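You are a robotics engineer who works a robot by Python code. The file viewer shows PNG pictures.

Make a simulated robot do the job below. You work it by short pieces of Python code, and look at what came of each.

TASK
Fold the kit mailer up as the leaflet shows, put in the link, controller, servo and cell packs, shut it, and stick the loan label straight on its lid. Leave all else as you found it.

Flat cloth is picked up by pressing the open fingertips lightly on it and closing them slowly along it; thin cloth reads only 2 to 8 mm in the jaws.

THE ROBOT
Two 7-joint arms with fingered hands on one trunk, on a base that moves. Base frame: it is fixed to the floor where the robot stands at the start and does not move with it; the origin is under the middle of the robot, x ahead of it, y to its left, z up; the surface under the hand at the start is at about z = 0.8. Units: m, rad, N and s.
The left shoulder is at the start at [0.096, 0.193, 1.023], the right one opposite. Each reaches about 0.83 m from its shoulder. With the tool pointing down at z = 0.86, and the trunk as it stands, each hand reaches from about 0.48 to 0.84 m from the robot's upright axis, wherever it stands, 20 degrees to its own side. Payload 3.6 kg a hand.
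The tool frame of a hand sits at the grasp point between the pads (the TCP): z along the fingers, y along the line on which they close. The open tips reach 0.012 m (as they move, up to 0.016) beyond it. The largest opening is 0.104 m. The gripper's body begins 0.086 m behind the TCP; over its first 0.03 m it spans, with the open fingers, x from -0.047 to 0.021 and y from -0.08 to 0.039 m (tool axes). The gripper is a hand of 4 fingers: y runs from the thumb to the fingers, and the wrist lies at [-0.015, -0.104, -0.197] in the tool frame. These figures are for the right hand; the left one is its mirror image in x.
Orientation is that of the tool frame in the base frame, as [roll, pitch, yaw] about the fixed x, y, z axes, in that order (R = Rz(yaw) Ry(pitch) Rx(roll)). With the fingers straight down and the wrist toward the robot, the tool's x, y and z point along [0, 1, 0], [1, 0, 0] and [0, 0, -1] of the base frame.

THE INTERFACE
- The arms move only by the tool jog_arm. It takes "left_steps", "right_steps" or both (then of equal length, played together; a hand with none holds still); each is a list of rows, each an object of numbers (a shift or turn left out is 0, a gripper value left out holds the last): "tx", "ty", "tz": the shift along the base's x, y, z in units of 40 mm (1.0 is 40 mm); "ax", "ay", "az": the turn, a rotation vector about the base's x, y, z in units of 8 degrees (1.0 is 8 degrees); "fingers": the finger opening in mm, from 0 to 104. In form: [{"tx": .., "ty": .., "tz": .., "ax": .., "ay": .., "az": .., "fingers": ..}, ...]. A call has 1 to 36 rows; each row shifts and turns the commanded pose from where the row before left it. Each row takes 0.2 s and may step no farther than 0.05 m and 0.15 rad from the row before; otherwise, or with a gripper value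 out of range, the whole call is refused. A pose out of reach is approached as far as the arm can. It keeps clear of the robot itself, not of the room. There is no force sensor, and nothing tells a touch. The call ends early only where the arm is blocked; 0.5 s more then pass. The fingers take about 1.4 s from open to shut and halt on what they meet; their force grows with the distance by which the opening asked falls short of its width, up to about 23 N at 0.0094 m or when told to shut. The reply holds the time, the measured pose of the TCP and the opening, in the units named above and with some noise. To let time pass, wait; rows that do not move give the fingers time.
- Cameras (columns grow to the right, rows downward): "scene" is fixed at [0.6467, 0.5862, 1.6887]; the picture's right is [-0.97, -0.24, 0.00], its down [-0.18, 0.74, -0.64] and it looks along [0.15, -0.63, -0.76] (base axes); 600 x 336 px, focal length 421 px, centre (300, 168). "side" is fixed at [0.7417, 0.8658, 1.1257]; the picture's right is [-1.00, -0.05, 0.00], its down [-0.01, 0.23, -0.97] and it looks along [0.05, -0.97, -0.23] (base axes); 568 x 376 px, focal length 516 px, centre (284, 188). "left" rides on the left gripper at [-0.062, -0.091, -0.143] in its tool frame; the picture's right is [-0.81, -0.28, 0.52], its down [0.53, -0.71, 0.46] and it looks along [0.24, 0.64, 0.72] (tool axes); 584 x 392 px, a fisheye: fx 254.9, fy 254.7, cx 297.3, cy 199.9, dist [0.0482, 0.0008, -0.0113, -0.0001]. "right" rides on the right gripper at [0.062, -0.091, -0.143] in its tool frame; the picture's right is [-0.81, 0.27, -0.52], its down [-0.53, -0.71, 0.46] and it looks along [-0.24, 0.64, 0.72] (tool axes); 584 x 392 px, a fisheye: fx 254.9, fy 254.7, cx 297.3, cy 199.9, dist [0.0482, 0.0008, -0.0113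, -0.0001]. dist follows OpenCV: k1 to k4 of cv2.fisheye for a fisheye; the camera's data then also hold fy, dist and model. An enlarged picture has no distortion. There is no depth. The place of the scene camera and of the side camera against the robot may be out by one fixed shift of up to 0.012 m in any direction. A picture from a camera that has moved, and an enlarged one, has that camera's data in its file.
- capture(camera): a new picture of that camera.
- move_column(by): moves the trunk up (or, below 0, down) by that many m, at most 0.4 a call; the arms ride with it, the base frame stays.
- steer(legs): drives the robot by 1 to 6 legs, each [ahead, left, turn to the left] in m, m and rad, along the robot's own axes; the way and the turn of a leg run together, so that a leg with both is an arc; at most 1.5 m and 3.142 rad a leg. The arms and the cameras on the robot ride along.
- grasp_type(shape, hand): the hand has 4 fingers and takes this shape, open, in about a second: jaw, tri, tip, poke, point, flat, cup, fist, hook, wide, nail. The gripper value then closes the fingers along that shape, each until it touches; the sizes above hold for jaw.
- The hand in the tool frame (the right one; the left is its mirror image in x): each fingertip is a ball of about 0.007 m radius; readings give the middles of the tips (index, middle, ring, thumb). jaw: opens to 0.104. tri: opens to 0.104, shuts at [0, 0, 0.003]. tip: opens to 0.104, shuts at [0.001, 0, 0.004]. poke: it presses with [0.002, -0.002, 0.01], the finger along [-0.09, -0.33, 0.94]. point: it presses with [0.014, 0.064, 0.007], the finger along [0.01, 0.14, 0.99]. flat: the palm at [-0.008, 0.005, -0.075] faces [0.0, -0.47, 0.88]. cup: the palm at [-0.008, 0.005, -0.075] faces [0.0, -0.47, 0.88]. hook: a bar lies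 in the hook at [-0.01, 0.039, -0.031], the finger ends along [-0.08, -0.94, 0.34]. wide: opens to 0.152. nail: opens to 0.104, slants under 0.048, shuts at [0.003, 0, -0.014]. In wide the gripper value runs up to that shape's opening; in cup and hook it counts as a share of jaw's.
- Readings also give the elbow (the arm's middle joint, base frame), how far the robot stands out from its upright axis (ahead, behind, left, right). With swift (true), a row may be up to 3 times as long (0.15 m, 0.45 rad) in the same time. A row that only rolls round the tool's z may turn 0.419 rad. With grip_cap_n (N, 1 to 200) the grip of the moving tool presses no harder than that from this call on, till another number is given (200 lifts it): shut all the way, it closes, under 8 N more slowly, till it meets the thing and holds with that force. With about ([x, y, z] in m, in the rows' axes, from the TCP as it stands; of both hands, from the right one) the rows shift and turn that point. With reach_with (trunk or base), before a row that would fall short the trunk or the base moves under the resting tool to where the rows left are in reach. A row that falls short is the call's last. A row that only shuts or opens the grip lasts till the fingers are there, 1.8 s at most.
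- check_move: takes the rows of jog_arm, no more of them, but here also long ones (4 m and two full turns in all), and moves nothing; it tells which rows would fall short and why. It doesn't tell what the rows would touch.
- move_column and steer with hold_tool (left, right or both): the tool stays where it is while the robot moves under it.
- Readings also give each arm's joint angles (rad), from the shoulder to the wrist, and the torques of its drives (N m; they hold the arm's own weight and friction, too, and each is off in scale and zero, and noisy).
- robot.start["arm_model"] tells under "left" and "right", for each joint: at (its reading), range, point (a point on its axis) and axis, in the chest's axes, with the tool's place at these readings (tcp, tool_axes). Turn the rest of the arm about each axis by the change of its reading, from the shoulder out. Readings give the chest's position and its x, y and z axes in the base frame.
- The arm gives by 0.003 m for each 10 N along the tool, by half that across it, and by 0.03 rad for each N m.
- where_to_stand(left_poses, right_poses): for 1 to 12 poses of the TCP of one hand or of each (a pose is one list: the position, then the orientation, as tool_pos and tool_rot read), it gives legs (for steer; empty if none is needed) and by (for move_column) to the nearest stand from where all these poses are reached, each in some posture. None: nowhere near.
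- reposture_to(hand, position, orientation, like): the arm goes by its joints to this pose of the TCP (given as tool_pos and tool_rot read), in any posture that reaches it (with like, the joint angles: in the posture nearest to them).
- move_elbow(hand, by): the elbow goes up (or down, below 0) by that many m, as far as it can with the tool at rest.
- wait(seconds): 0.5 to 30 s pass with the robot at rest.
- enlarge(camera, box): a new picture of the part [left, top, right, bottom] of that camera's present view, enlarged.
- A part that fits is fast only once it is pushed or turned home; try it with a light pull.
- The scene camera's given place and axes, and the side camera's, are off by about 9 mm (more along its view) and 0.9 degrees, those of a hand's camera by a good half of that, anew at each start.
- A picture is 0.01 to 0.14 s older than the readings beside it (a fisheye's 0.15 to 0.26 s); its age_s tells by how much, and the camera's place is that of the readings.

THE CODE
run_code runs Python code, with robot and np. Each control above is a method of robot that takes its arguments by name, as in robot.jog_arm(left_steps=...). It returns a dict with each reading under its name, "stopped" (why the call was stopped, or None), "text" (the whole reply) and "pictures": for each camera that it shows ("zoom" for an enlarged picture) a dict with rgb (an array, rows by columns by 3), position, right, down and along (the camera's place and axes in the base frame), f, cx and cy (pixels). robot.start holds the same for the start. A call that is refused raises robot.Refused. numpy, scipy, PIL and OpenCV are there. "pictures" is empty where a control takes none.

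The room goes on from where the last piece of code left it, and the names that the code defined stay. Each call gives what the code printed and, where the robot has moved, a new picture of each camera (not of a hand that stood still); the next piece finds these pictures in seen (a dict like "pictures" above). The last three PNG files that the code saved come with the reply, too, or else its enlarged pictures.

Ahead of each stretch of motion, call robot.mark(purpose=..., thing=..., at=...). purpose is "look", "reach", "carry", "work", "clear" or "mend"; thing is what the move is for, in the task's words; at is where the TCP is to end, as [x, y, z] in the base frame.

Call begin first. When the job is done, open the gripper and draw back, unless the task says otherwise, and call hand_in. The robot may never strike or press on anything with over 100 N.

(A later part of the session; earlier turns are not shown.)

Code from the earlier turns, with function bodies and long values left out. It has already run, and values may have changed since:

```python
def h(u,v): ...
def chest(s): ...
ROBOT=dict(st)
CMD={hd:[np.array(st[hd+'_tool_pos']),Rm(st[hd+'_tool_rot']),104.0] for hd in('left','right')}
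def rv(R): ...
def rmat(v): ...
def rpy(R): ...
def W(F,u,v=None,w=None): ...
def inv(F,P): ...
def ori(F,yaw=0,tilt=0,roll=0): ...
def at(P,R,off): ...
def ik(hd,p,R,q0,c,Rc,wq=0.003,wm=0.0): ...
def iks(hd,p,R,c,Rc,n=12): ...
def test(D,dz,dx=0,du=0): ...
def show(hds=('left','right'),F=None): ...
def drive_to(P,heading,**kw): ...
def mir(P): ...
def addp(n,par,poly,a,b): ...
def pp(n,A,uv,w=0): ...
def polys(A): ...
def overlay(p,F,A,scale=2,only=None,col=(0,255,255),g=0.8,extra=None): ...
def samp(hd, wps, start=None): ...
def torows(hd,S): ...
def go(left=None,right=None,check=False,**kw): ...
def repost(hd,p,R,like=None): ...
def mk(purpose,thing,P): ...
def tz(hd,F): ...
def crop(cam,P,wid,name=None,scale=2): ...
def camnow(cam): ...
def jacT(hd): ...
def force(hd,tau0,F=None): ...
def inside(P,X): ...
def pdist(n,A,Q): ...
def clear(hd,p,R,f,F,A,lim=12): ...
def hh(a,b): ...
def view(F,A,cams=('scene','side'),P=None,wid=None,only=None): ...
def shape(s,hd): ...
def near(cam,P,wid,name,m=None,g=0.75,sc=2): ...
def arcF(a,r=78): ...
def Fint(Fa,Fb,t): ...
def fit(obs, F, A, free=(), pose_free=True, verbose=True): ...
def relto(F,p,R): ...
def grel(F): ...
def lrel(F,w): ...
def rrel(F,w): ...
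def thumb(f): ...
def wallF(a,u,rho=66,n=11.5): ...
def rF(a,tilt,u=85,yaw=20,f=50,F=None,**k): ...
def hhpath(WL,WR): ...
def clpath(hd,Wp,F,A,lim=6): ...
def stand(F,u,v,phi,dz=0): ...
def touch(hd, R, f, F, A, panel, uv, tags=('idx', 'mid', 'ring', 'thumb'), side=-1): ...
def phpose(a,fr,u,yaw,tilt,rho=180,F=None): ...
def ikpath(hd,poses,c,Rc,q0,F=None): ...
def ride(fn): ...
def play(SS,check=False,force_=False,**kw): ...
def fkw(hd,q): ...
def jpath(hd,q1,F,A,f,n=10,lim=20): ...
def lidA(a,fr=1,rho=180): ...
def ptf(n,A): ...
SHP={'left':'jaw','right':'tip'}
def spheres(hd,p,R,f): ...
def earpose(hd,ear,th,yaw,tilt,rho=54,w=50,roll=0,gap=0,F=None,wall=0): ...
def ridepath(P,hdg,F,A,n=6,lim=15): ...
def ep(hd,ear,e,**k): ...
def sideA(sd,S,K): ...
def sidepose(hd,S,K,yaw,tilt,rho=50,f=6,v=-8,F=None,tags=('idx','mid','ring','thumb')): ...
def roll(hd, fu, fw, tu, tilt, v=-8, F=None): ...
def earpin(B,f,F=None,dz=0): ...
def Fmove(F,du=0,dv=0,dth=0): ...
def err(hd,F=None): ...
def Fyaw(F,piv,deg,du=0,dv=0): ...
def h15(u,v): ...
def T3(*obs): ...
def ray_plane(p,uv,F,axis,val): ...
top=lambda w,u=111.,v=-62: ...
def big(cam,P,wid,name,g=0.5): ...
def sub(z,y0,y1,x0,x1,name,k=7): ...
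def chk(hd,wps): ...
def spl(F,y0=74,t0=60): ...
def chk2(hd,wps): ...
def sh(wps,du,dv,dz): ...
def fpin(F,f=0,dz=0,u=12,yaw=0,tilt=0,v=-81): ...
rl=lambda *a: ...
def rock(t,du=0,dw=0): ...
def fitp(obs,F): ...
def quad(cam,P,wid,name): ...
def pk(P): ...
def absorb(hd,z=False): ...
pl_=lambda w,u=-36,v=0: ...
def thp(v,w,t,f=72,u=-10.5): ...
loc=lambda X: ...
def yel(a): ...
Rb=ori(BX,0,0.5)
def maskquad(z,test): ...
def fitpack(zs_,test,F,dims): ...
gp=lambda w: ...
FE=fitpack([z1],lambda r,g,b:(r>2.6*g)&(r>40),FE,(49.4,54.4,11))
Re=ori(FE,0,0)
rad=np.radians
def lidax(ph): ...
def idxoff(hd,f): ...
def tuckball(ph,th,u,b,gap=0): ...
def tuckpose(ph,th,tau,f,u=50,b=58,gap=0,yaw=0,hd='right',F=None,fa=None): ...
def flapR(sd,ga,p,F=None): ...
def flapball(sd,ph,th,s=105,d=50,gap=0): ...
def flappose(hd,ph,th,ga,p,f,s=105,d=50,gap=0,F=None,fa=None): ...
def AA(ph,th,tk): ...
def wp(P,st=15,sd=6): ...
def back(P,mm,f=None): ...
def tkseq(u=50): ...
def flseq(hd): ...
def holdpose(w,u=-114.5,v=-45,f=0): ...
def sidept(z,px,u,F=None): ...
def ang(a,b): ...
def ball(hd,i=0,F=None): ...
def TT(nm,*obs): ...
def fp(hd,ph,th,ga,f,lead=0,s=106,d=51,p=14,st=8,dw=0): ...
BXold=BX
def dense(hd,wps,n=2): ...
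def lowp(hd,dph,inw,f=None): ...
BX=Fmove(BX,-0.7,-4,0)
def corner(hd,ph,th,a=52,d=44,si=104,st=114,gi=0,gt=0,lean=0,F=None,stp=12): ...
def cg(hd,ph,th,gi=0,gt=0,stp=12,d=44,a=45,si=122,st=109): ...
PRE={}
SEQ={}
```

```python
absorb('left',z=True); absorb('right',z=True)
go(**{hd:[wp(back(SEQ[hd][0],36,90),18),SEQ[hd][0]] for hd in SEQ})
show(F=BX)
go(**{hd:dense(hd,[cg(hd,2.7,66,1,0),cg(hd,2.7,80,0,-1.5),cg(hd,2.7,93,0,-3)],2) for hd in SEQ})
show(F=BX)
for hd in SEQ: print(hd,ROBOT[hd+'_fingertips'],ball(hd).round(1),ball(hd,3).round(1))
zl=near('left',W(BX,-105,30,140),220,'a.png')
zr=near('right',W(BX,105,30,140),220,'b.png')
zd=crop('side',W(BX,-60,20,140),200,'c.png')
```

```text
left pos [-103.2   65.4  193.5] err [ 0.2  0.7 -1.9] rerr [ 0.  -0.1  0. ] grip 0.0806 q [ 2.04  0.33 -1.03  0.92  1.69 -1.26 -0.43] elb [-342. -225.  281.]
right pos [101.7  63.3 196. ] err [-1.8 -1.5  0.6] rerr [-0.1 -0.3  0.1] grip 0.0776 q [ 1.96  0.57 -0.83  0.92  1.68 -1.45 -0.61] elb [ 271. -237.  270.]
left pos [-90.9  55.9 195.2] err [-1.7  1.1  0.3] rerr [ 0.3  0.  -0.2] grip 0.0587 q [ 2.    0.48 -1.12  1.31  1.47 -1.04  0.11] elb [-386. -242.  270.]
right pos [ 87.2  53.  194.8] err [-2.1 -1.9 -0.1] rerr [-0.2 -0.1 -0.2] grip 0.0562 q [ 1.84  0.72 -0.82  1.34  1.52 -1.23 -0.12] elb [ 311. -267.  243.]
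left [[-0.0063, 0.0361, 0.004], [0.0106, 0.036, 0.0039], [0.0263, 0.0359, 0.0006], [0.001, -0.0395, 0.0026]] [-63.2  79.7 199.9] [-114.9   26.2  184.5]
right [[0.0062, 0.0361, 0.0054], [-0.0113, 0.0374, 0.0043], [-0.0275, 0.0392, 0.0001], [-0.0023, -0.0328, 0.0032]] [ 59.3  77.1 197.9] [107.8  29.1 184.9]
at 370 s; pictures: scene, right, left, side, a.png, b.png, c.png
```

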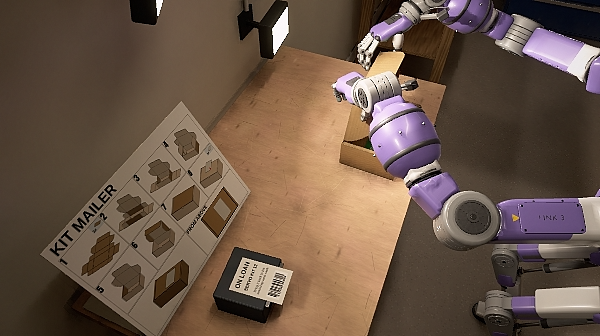

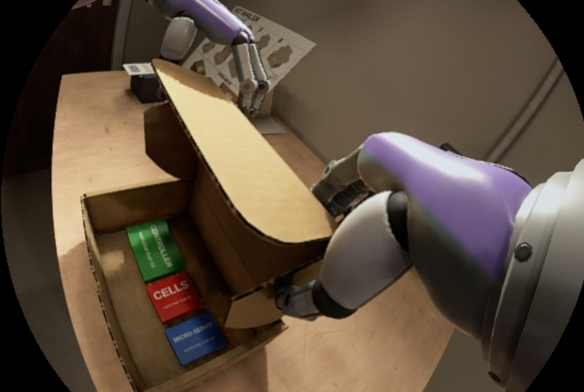

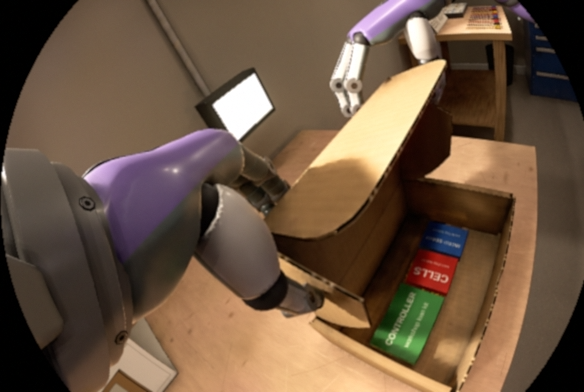

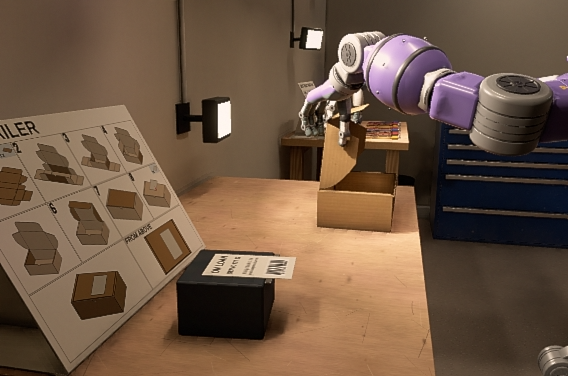

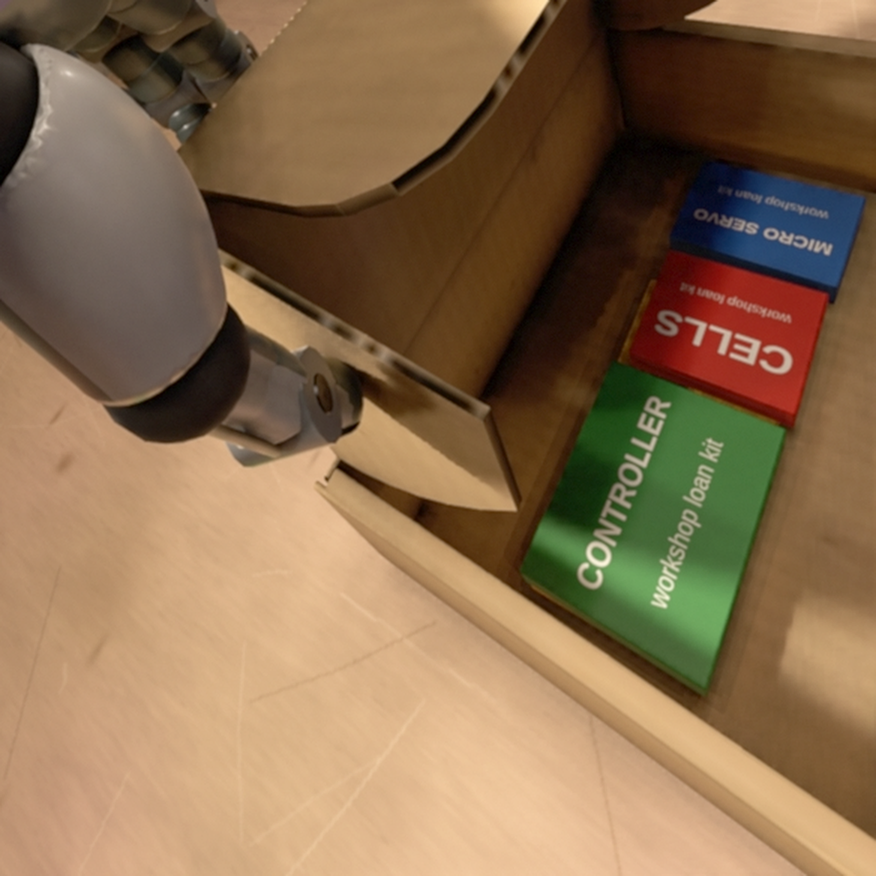

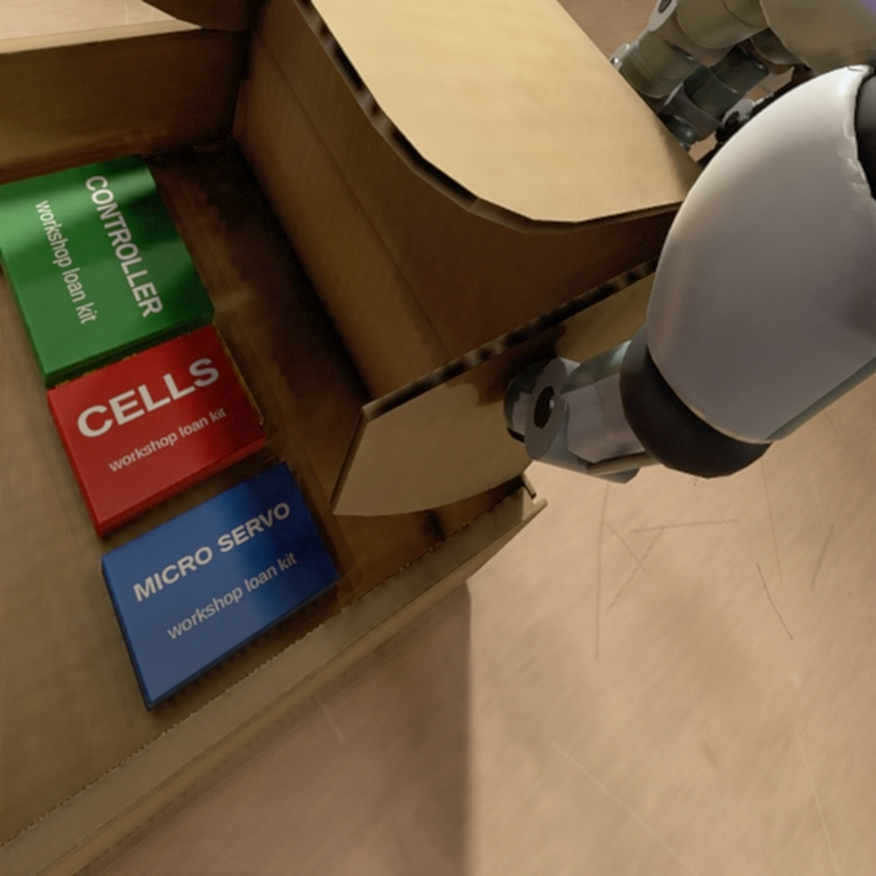

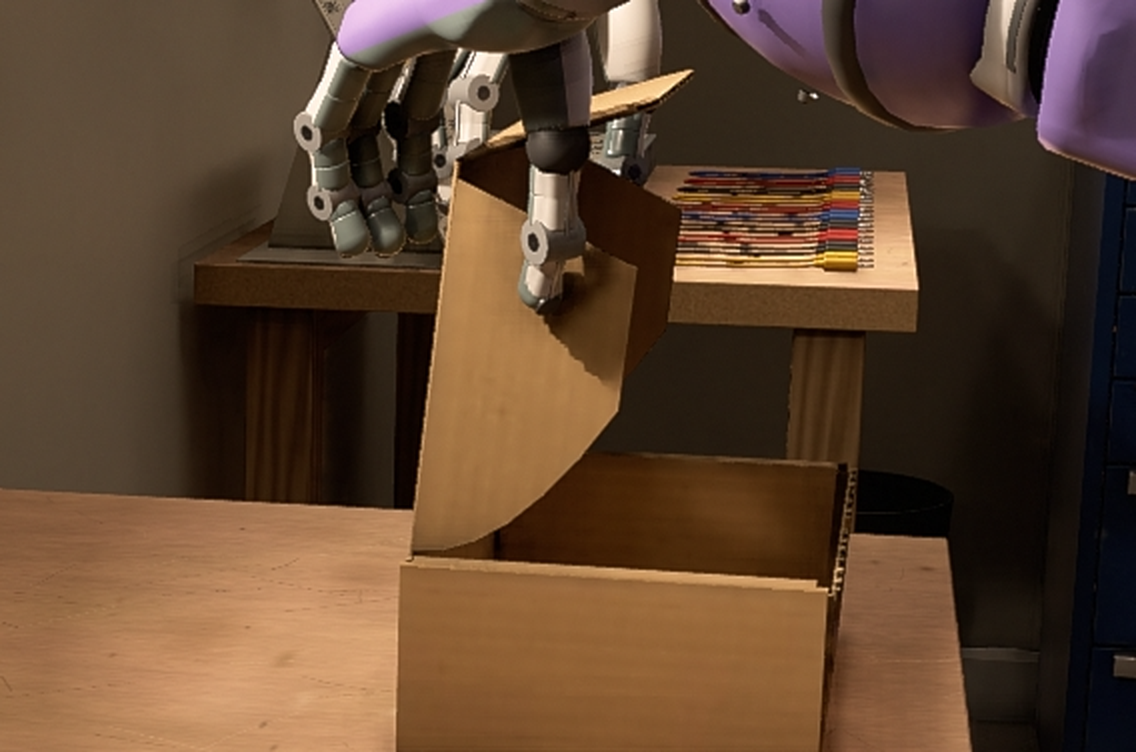

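```python
for nm,z,px,w_ in [('dLtop',zl,(487,408),191),('dLlow',zl,(519,508),139),('dLedge',zl,(222,256),214),('dRtop',zr,(365,408),191),('dRlow',zr,(334,512),139),('dRedge',zr,(655,264),213),
   ('SLin',zl,(418,520),79.5),('SLin',zl,(876,838),79.5),('SLback',zl,(316,484),79.5),('SRin',zr,(440,543),79.5),('SRin',zr,(0,845),79.5),('SRback',zr,(548,503),79.5)]:
    print(nm,ray_plane(z,h15(*px),BX,2,w_).round(1))
TT('dL top',(zl,h15(487,408)),(zd,h(636,268)));TT('dL low',(zl,h15(519,508)),(zd,h(619,410)))
TT('dR top',(zr,h15(365,408)),(zd,h(681,209)));TT('dR low',(zr,h15(334,512)),(zd,h(667,327)))
TT('SL back',(zl,h15(316,484)),(zd,h(401,563)))
print(sidept(zd,(413,556),-108),sidept(zd,(456,161),-108),sidept(zd,(827,591),-121))
```

```text
dLtop [-103.    -7.5  191. ]
dLlow [-104.6   -3.6  139. ]
dLedge [-107.3   42.2  214. ]
dRtop [ 94.4  -6.6 191. ]
dRlow [ 96.3  -2.9 139. ]
dRedge [102.5  46.8 213. ]
SLin [-111.4   37.8   79.5]
SLin [-112.3  -72.3   79.5]
SLback [-119.9   72.1   79.5]
SRin [108.   36.5  79.5]
SRin [106.  -68.2  79.5]
SRback [117.   72.   79.5]
dL top [-102.4   -6.7  189. ] [0. 0.]
dL low [-104.2   -2.9  136.8] [0. 0.]
dR top [ 93.9  -6.1 189.2] [0.2 0.2]
dR low [ 96.1  -2.5 137.9] [0.1 0.1]
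SL back [-119.8   73.6   77.5] [0.4 0.4]
[-108.    71.5   77.9] [-108.    59.4  226.1] [-121.   -81.5   77.8]
at 370 s; pictures: none, as the robot has not moved
```

```python
BX=Fmove(BX,-1.8,-4,0); HG=np.array([0,76,78.])
C0={hd:[CMD[hd][0].copy(),CMD[hd][1].copy(),CMD[hd][2]] for hd in SEQ}
def swing(P,a,st=12,f=None):
    Rr=rmat(BX['M'][:,0]*rad(a)); o=W(BX,*HG)
    return (o+Rr@(P[0]-o),Rr@P[1],P[2] if f is None else f,st,5)
for hd in SEQ: print(chk2(hd,[swing(C0[hd],a) for a in range(4,54,4)]))
mk('work','lid',swing(C0['right'],52)[0])
go(**{hd:[swing(C0[hd],a) for a in (3,7,11,15,19,23,27,31)] for hd in SEQ})
show(F=BX)
zl=near('left',W(BX,-105,0,110),220,'a.png')
zr=near('right',W(BX,105,0,110),220,'b.png')
zd=crop('side',W(BX,-60,0,120),200,'c.png')
```

```text
13 every row is in reach
13 every row is in reach
left pos [-88.6   1.9 168.9] err [-1.2  0.8 -0.4] rerr [-0.  0. -0.] grip 0.0571 q [ 1.7   0.75 -1.11  1.99  0.67 -0.71  0.52] elb [-455. -297.  206.]
right pos [ 88.9  -0.5 170.4] err [-2.2 -1.6  1.1] rerr [ 0.2  0.1 -0. ] grip 0.0558 q [ 1.39  1.09 -0.73  2.    1.17 -0.58  0.  ] elb [ 390. -373.  202.]
at 372 s; pictures: scene, right, left, side, a.png, b.png, c.png
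```

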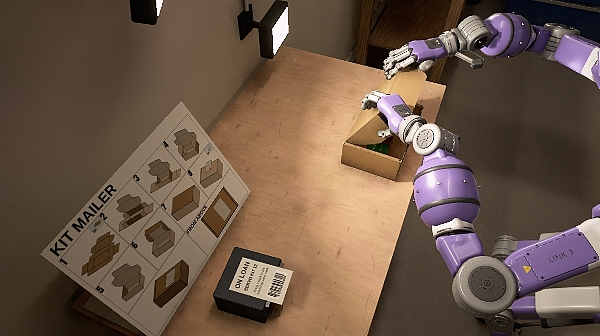

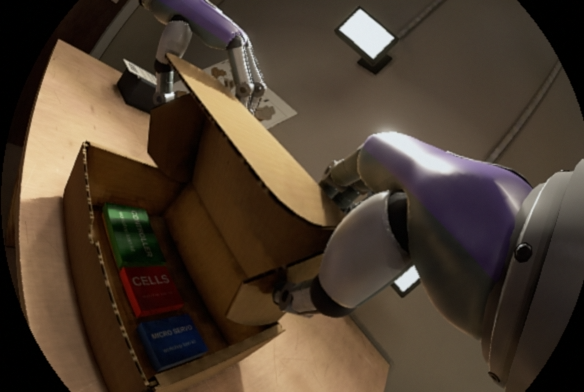

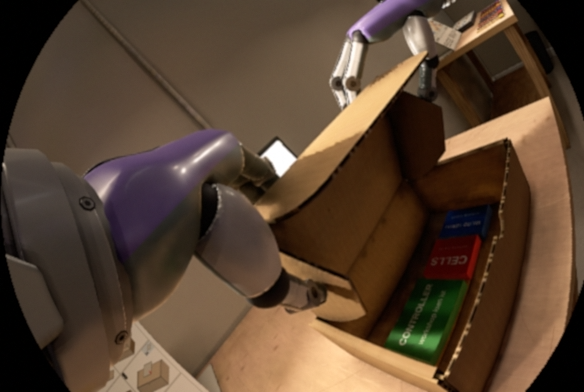

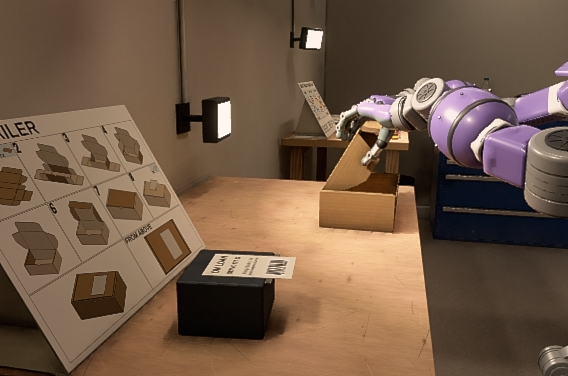

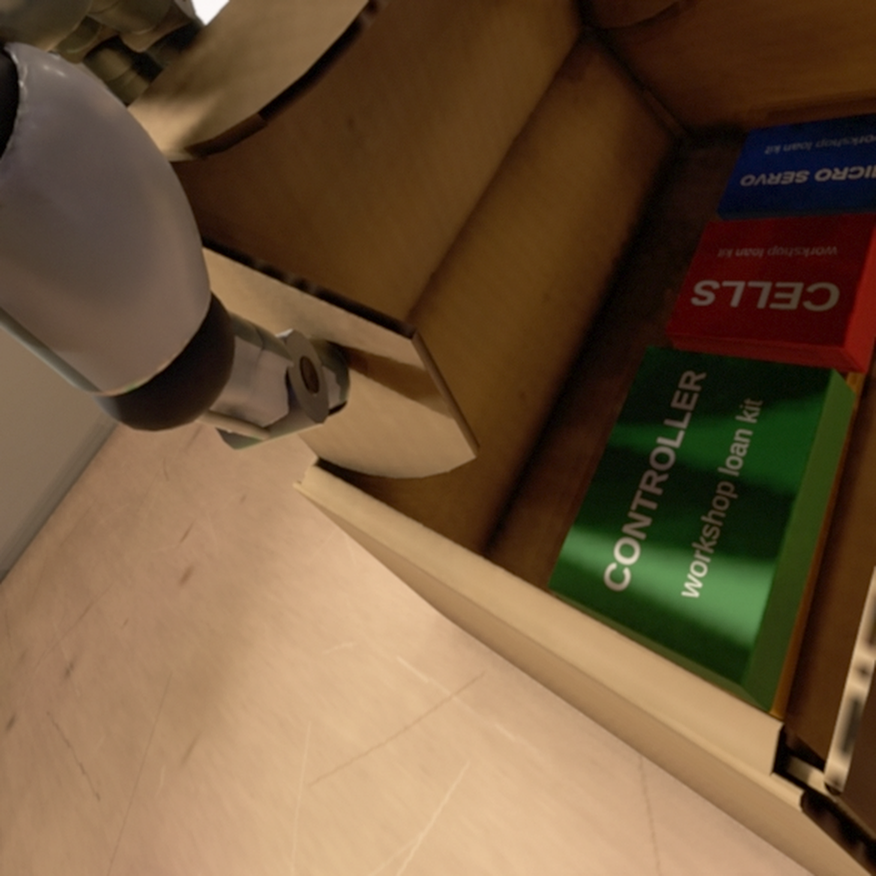

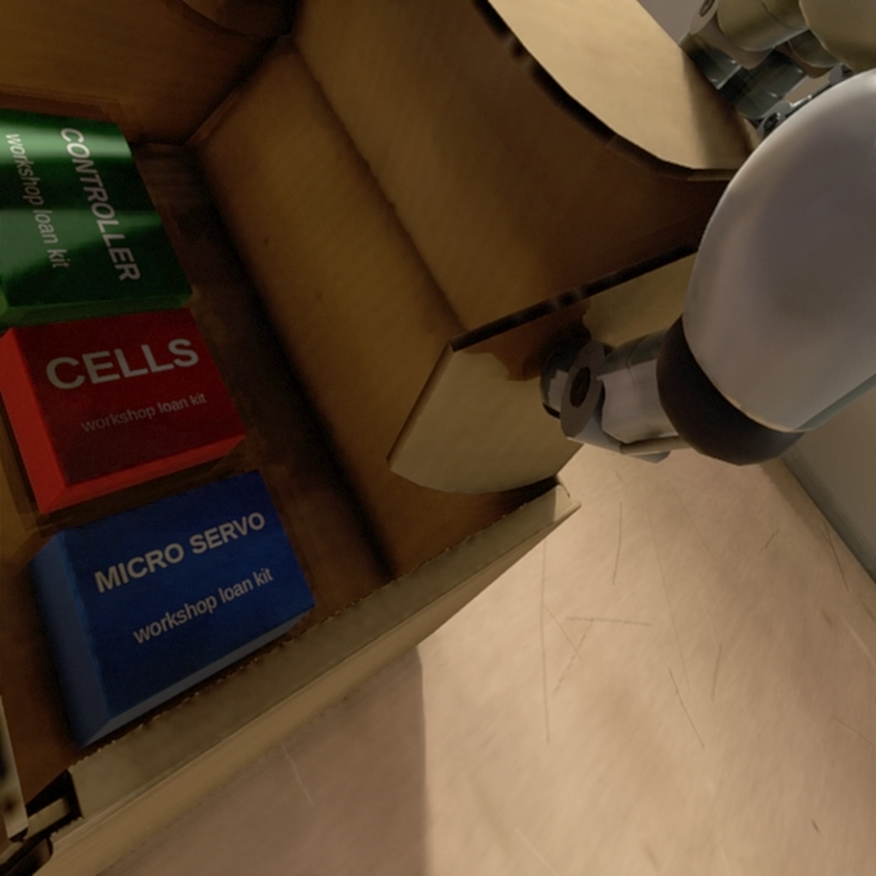

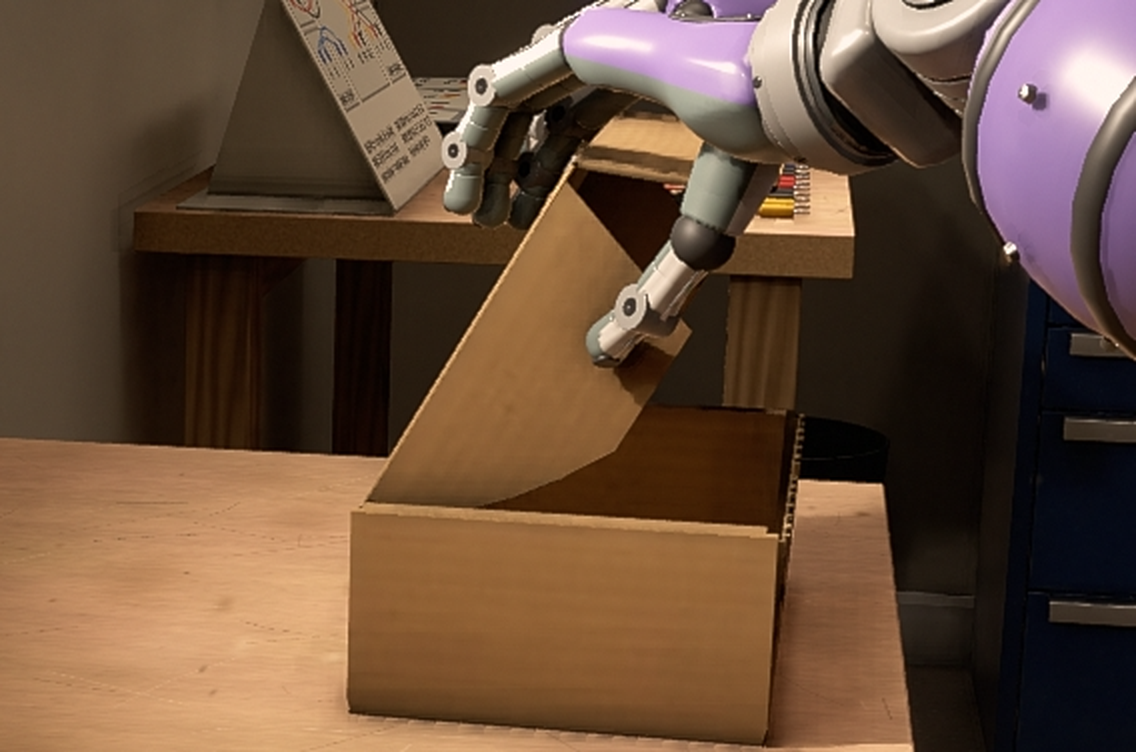

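```python
print(sidept(zd,(367,503),-108),sidept(zd,(575,163),-108),sidept(zd,(777,537),-121),sidept(zd,(347,711),-120))
print(ball('left',3),ball('right',3))
C1={hd:[CMD[hd][0].copy(),CMD[hd][1].copy(),CMD[hd][2]] for hd in SEQ}
HG=np.array([0,73.5,78.])
go(**{hd:[swing(C1[hd],a) for a in (4,8,12,16,20,24)] for hd in SEQ})
show(F=BX); print(ball('left',3),ball('right',3),ball('left'),ball('right'))
zl=near('left',W(BX,-85,-30,100),260,'a.png')
zr=near('right',W(BX,85,-30,100),260,'b.png')
zd=crop('side',W(BX,-60,-20,100),200,'c.png')
```

```text
[-108.    69.3   78.1] [-108.    -3.2  208.7] [-121.   -82.3   78.3] [-120.    72.9   -0.3]
[-109.52763842  -18.1827765   145.02416968] [106.33557535 -16.72008528 150.66925838]
left pos [-88.4 -29.  130.2] err [-0.9  0.8 -1.8] rerr [-0.1  0.1 -0.2] grip 0.0573 q [ 1.19  0.74 -0.92  2.12 -0.13 -0.47  0.62] elb [-452. -368.  107.]
right pos [ 88.9 -29.8 132.4] err [-2.1 -0.   0.4] rerr [-0.1  0.1  0. ] grip 0.0526 q [ 0.78  1.02 -0.4   2.12  0.51 -0.15  0.11] elb [ 386. -443.  133.]
[-109.78183687  -36.48991528  101.27408288] [107.36516471 -36.8113329  106.38199932] [-60.69218055 -19.07295777 152.41003141] [ 62.81731765 -19.85171742 154.03198112]
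at 373 s; pictures: scene, right, left, side, a.png, b.png, c.png
```

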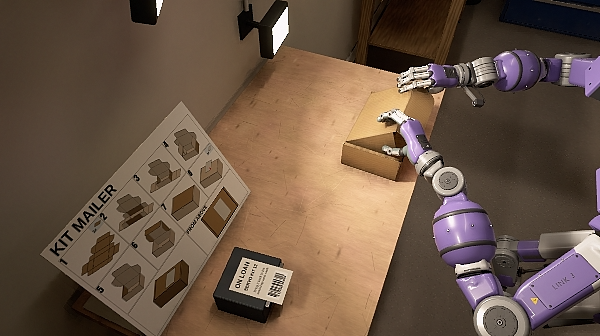

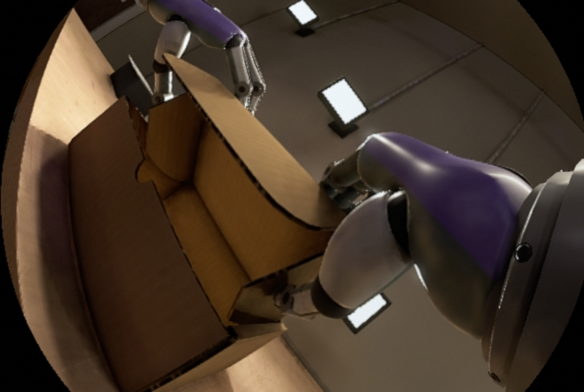

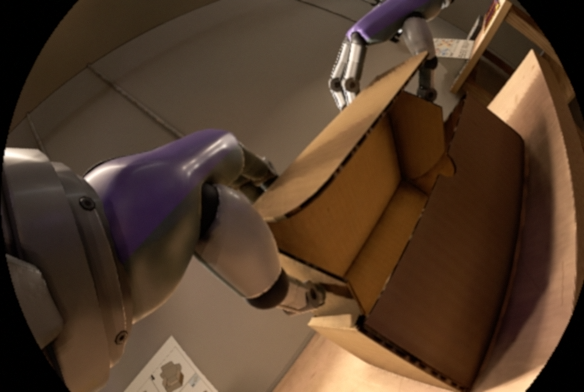

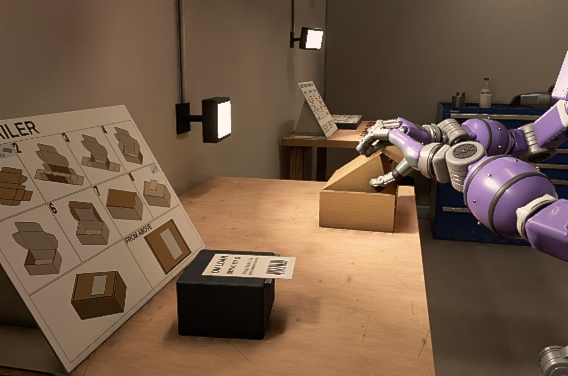

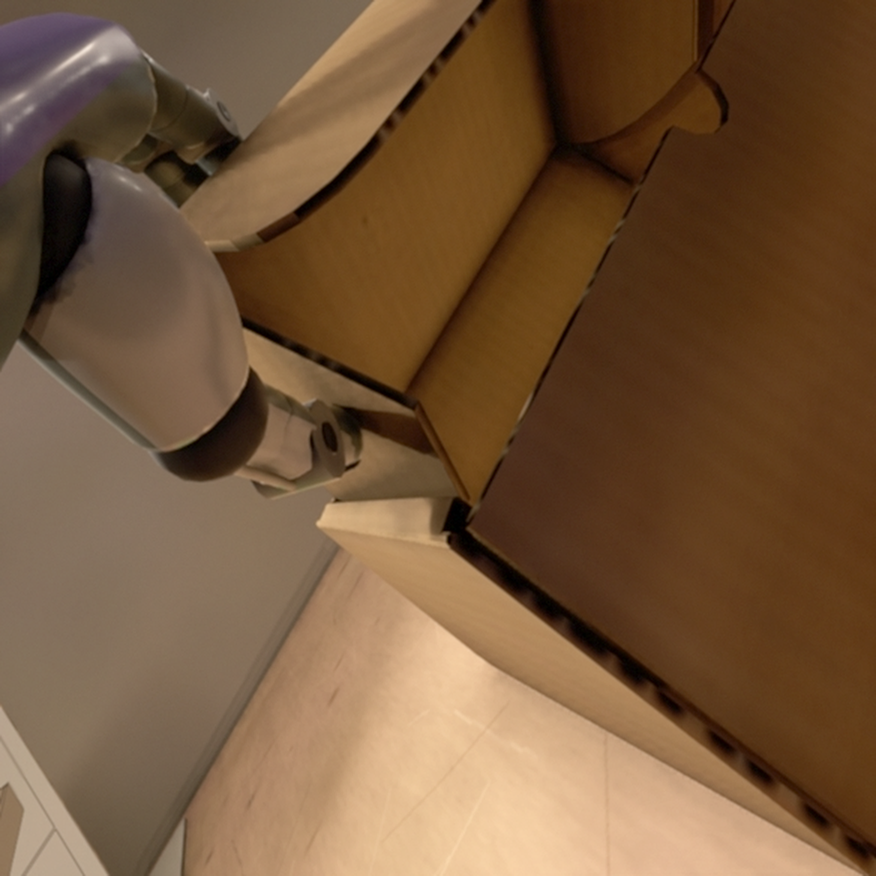

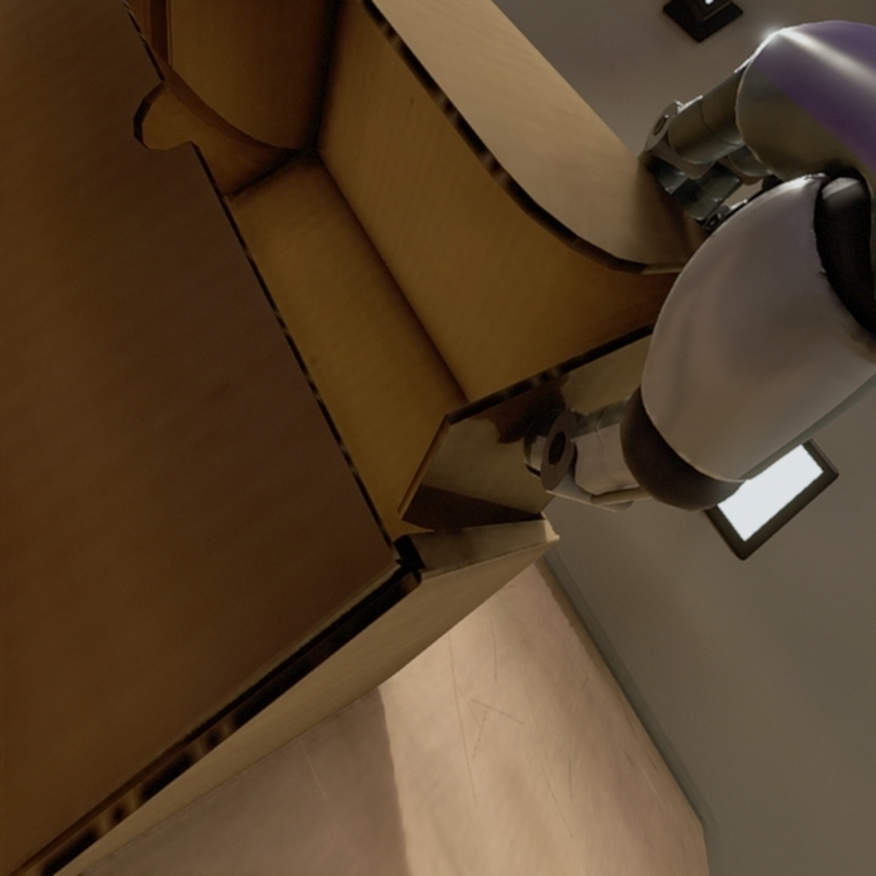

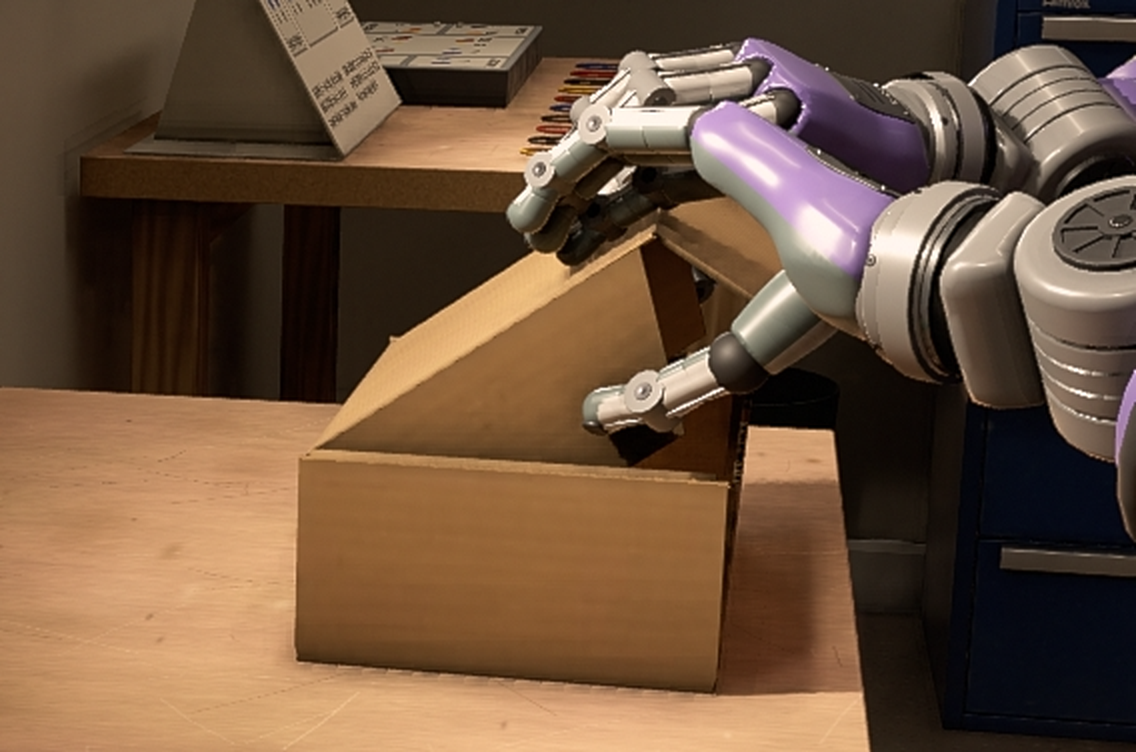

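```python
Hh=sidept(zd,(314,450),-108); Cc=sidept(zd,(656,228),-108); print(Hh,Cc,ang(Hh,Cc),np.linalg.norm(Cc-Hh))
print(sidept(zd,(727,485),-121),sidept(zd,(296,659),-120),sidept(zd,(300,459),-120))
TT('notch',(zl,h15(728,115)),(zr,h15(137,125)))
TT('notch L',(zl,h15(670,129)),(zr,h15(165,82)))
TT('notch R',(zl,h15(700,68)),(zr,h15(191,143)))
TT('hinge R in',(zl,h15(560,145)),(zd,h(392,340)))
print('F topL',ray_plane(zl,h15(468,526),BX,2,78),'F topR',ray_plane(zr,h15(398,563),BX,2,78))
zs2=crop('scene',W(BX,0,-20,100),200,'a.png')
zl2=near('left',W(BX,0,-100,130),260,'b.png')
zr2=near('right',W(BX,0,-100,130),260,'c.png')
```

```text
[-108.    69.7   77.9] [-108.   -52.   167.5] 53.63813790497011 151.1259408572863
[-121.   -82.3   77.8] [-120.    72.5   -0.5] [-120.    72.9   77. ]
notch [ -1.3 -85.9  67.7] [0. 0.]
notch L [-12.3 -83.5  77. ] [0.3 0.3]
notch R [ 11.  -84.1  76.9] [0.7 0.7]
hinge R in [106.2  71.1  77.3] [2. 2.]
F topL [-116.3  -83.2   78. ] F topR [116.  -88.7  78. ]
at 373 s; pictures: a.png, b.png, c.png
```

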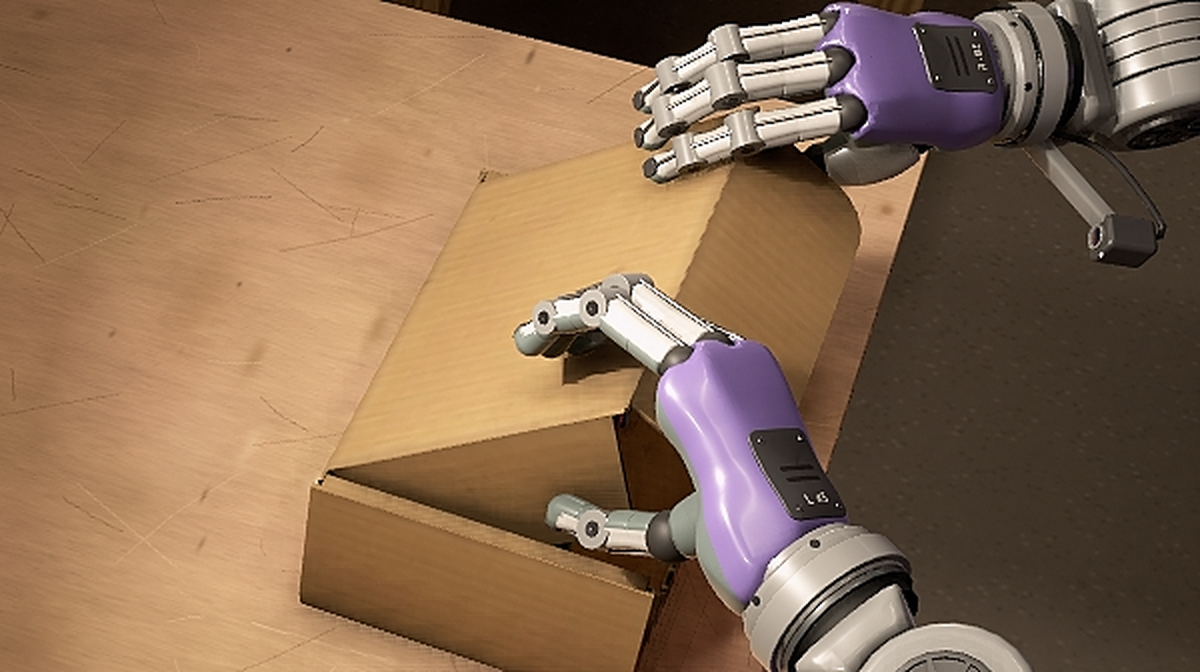

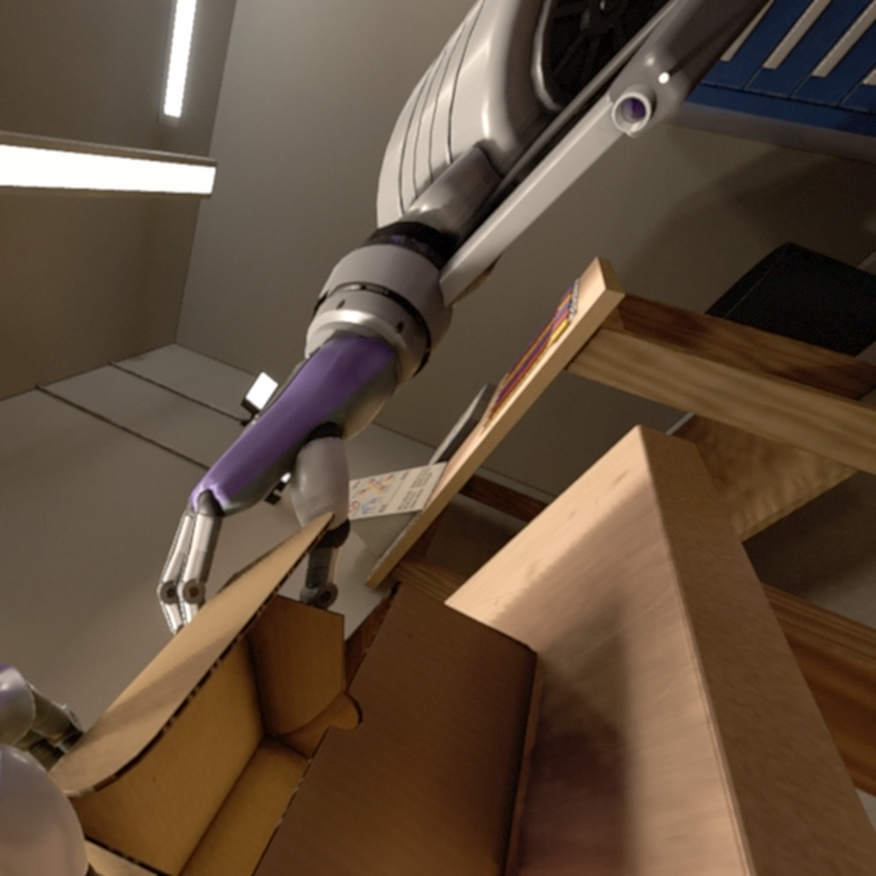

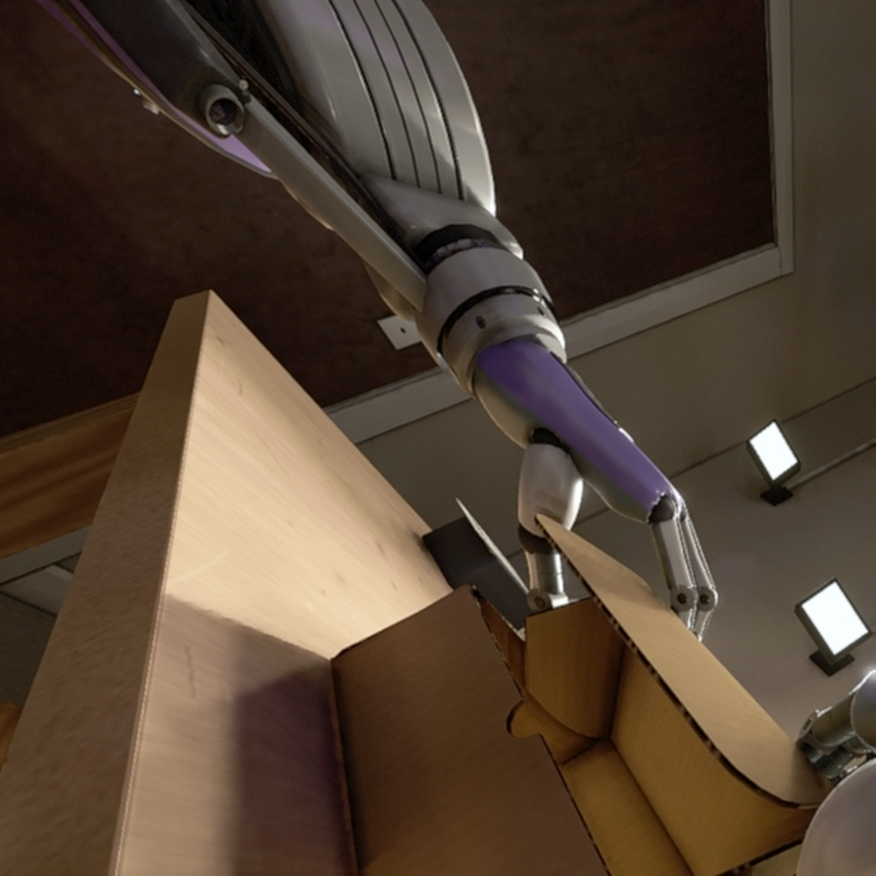

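```python
BX=Fmove(BX,0,-4.7,0); HG=np.array([0,75,78.]); LL=149.5
def sq(ph,th,b=51,s=80,gt=0,gi=0,u=0,st=10):
    sv,n=lidax(ph); t,ni=lidax(ph+th)
    T_=HG+LL*sv+b*t-(8.25+gt)*ni+[u,0,0]; I=HG+s*sv-(8.25+gi)*n+[u,0,0]
    y=I-T_; L=np.linalg.norm(y); tau=np.degrees(np.arctan2(y[2],y[1])); f=L-15
    R=ori(BX,0,tau)
    return (W(BX,*T_)-R@np.array([0,-f/2-8,3.])/1000,R,f,st,6)
def prs(ph,tau,f,s=80,gi=0,u=0,st=10):
    sv,n=lidax(ph); I=HG+s*sv-(8.25+gi)*n+[u,0,0]; R=ori(BX,0,tau)
    return (W(BX,*I)-R@np.array([0,f/2+7,4.])/1000,R,f,st,6)
def openat(P,df,st=12): return (P[0]-P[1][:,1]*df/2000,P[1],P[2]+df,st,6)
print(ball('left'),ball('right'))
for ph,th,g in [(53.6,66,5),(53.6,90,0),(53.6,108,0),(66,108,0),(69,108,0)]:
    P=sq(ph,th,gt=g,gi=g); print(ph,th,inv(BX,P[0]).round(0),round(P[2]),clear('right',*P[:3],BX,AA(ph,93,th),8),hh(openat(CMD['left'],18)[:3],P[:3]))
for ph,tau,f_ in [(72,25,88),(80,25,96),(90,25,98)]:
    P=prs(ph,tau,f_); print(ph,inv(BX,P[0]).round(0),clear('right',*P[:3],BX,AA(ph,90,95),12))
oR=openat(CMD['right'],18); g=sq(53.6,66,gt=5,gi=2)
R0=CMD['right'][1]; Rg=g[1]; Rr=lambda t: rmat(rv(Rg@R0.T)*t)@R0
WR=[oR,(oR[0]+BX['M']@np.array([14,-4,26])/1000,Rr(0.08),84,15,6),(W(BX,95,-42,205),Rr(0.55),96,25,8),(W(BX,30,-42,200),Rr(0.95),100,28,8),(g[0]+[0,0,0.028],Rg,g[2],22,8),g]
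clpath('right',WR,BX,AA(53.6,90,66),6); print(chk2('right',WR+[sq(53.6,t) for t in (80,95,108)]+[sq(p_,108) for p_ in (60,67)]+[prs(72,25,88),prs(90,25,98)]))
print([hh(openat(CMD['left'],18)[:3],w_[:3]) for w_ in WR])
```

```text
[-60.69218055 -14.37295777 152.41003141] [ 62.81731765 -15.15171742 154.03198112]
53.6 66 [  22. -150.  162.] 101 thumb-tuck:7 palm/wrist:-55
53.6 90 [  18. -128.  131.] 83 thumb-tuck:2 wrist/wrist:-55
53.6 108 [  15. -110.  116.] 70 thumb-tuck:2 thumb/wrist:-39
66 108 [  15. -113.   76.] 70 thumb-F:2 thumb-tuck:2 palm/cam:-32
69 108 [  15. -113.   66.] 70 thumb-F:-6 thumb-tuck:2 palm/cam:-29
72 [-25.  42. 130.] idx-lid:4 mid-lid:-11 ring-lid:-2 palm-lid:-18 palm-SL:7 palm-TL:4 palm-IL:5 ring-dL:10 palm-dL:-17
80 [-26.  41. 121.] idx-lid:5 mid-lid:-10 ring-lid:-6 palm-lid:-18 palm-eFL:8 palm-SL:-2 palm-TL:-5 palm-IL:-4 ring-dL:8 palm-dL:-17
90 [-27.  39. 108.] idx-lid:6 mid-lid:-10 ring-lid:-9 palm-lid:-19 ring-eFL:10 palm-eFL:-4 palm-eBL:5 palm-SL:-14 ring-TL:11 palm-TL:-17 ring-IL:10 palm-IL:-16 ring-dL:8 palm-dL:-16
  right 0 idx-lid:-6 idx-tuck:-5 thumb-SR:3 thumb-TR:2 thumb-dR:4
  right 1 idx-lid:3 idx-tuck:3
  right 5 thumb-dR:1
  right 6 thumb-tuck:-0 thumb-dR:-6
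  right 7 thumb-tuck:-9 thumb-dR:-8
  right 8 thumb-tuck:-10 thumb-dR:-2
  right 9 thumb-tuck:-10 thumb-dR:5
  right 10 thumb-tuck:-10
  right 11 thumb-lid:3 thumb-tuck:-9
  right 12 thumb-lid:-4 thumb-tuck:-9
  right 13 thumb-lid:-10 thumb-tuck:-9
  right 14 thumb-lid:-10 thumb-tuck:-9
  right 15 thumb-lid:-8 thumb-tuck:-7 wrist-tuck:2
  right 16 thumb-lid:-3 thumb-tuck:-3 wrist-tuck:-11
  right 17 thumb-lid:2 thumb-tuck:2 wrist-tuck:-16
  right 18 wrist-tuck:-12
  right 19 wrist-lid:4 wrist-tuck:-5
  right 20 wrist-lid:2 wrist-tuck:1
68 right hand would fall short: row 9, 10, 11, 12, 13, 14, 15, 16, 17, 18, 19, 20, 21, 22, 23, 24, 25, 26, 27, 28, 29, 30, 31, 32, 33, 34 (row 9: the arm
['idx/idx:107', 'idx/idx:130', 'palm/cam:19', 'ring/wrist:-34', 'palm/wrist:-28', 'palm/wrist:-55']
at 373 s; pictures: scene, side
```

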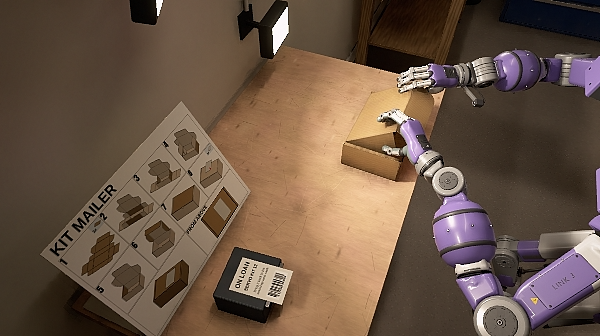

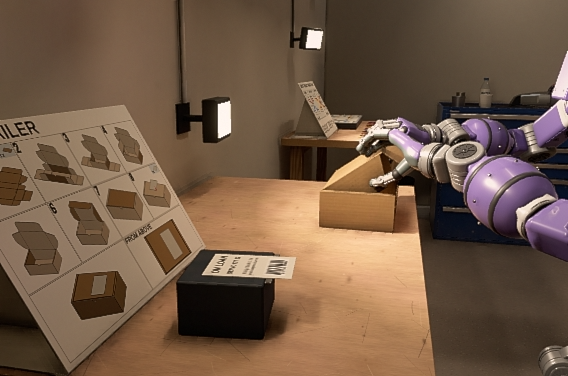

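```python
R0=np.diag([-1.,1,-1])
print(np.abs(ori(BXold,0,0.5)-Rb).max(), np.abs(ori(FE,0,0)-Re).max())
for ph,th,g in [(53.6,66,5),(53.6,90,0),(53.6,108,0),(66,108,0),(69,108,0)]:
    P=sq(ph,th,gt=g,gi=g); print(ph,th,inv(BX,P[0]).round(0),round(P[2]),clear('right',*P[:3],BX,AA(ph,93,th),8),hh(openat(CMD['left'],18)[:3],P[:3]))
for ph,tau,f_ in [(72,25,88),(80,25,96),(90,25,98)]:
    P=prs(ph,tau,f_); print(ph,inv(BX,P[0]).round(0),clear('right',*P[:3],BX,AA(ph,90,95),12))
def rint(Ra,Rb_,t): return rmat(rv(Rb_@Ra.T)*t)@Ra
oR=openat(CMD['right'],18); g=sq(53.6,66,gt=5,gi=2)
Ra=CMD['right'][1]; Rg=g[1]
WR=[oR,(oR[0]+BX['M']@np.array([14,-4,26])/1000,rint(Ra,Rg,0.08),84,15,6),(W(BX,95,-42,205),rint(Ra,Rg,0.55),96,25,8),(W(BX,30,-42,200),rint(Ra,Rg,0.95),100,28,8),(g[0]+[0,0,0.028],Rg,g[2],22,8),g]
clpath('right',WR,BX,AA(53.6,90,66),6); print(chk2('right',WR+[sq(53.6,t) for t in (80,95,108)]+[sq(p_,108) for p_ in (60,67)]+[prs(72,25,88),prs(90,25,98)]))
print([hh(openat(CMD['left'],18)[:3],w_[:3]) for w_ in WR])
```

```text
0.0 0.0
53.6 66 [ -0. -38. 147.] 101 idx-lid:3 mid-lid:2 ring-lid:6 thumb-tuck:6 idx/idx:45
53.6 90 [  0. -33. 134.] 83 idx-lid:-2 mid-lid:-3 ring-lid:1 thumb-tuck:1 idx/idx:43
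53.6 108 [  0. -27. 130.] 70 idx-lid:-2 mid-lid:-2 ring-lid:0 thumb-tuck:0 idx/idx:43
66 108 [  0. -35. 107.] 70 thumb-F:8 idx-lid:-2 mid-lid:-2 ring-lid:1 thumb-tuck:0 idx/idx:36
69 108 [ -0. -37. 101.] 70 thumb-F:4 idx-lid:-1 mid-lid:-2 ring-lid:1 thumb-tuck:0 idx/idx:36
72 [  0. -46.  93.] thumb-F:0 idx-lid:-1 mid-lid:-1 ring-lid:2 thumb-tuck:4
80 [  0. -54.  80.] thumb-F:12 idx-lid:-0 mid-lid:-1 ring-lid:3
90 [ -0. -57.  66.] idx-lid:0 mid-lid:-0 ring-lid:3
  right 0 idx-lid:-6 idx-tuck:-5 thumb-SR:3 thumb-TR:2 thumb-dR:4
  right 17 idx-lid:-0 mid-lid:-1 ring-lid:3 thumb-tuck:6
31 every row is in reach
['idx/idx:107', 'idx/idx:122', 'idx/idx:131', 'idx/idx:77', 'idx/idx:47', 'idx/idx:45']
at 373 s; pictures: scene, side
```

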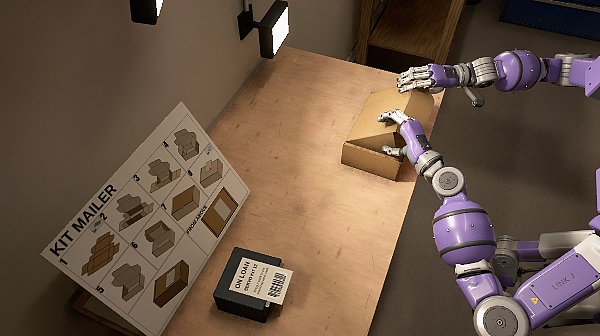

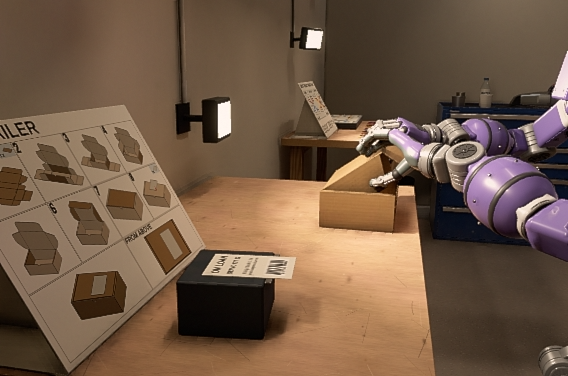

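```python
mk('reach','tuck flap',g[0])
go(left=dense('left',[openat(CMD['left'],14)],3),right=dense('right',[oR],3))
go(right=WR[1:])
show(F=BX); print(ball('right'),ball('right',3),ball('left'),ball('left',3))
zl=near('left',W(BX,-20,-70,110),260,'a.png')
zr=near('right',W(BX,0,-70,110),260,'b.png')
zd=crop('side',W(BX,-60,-20,120),200,'c.png')
```

```text
left pos [-91.2 -26.2 127.3] err [0.5 0.9 0.5] rerr [-0.3  0.2 -0.4] grip 0.0546 q [ 1.17  0.74 -0.91  2.12 -0.14 -0.46  0.63] elb [-452. -369.  109.]
right pos [ -2.9 -39.9 146.2] err [-2.9 -1.2 -0.1] rerr [-0.  -0.1 -0.2] grip 0.0976 q [ 1.92  0.52 -1.09  1.8   0.99 -1.78  1.09] elb [ 255. -225.  253.]
[ -8.41623626  13.80287156 133.44469335] [ -3.39271736 -98.19539314 153.74156411] [-63.74436759 -16.05178364 148.52180173] [-113.69333951  -34.22983039   99.0639528 ]
at 378 s; pictures: scene, right, left, side, a.png, b.png, c.png
```

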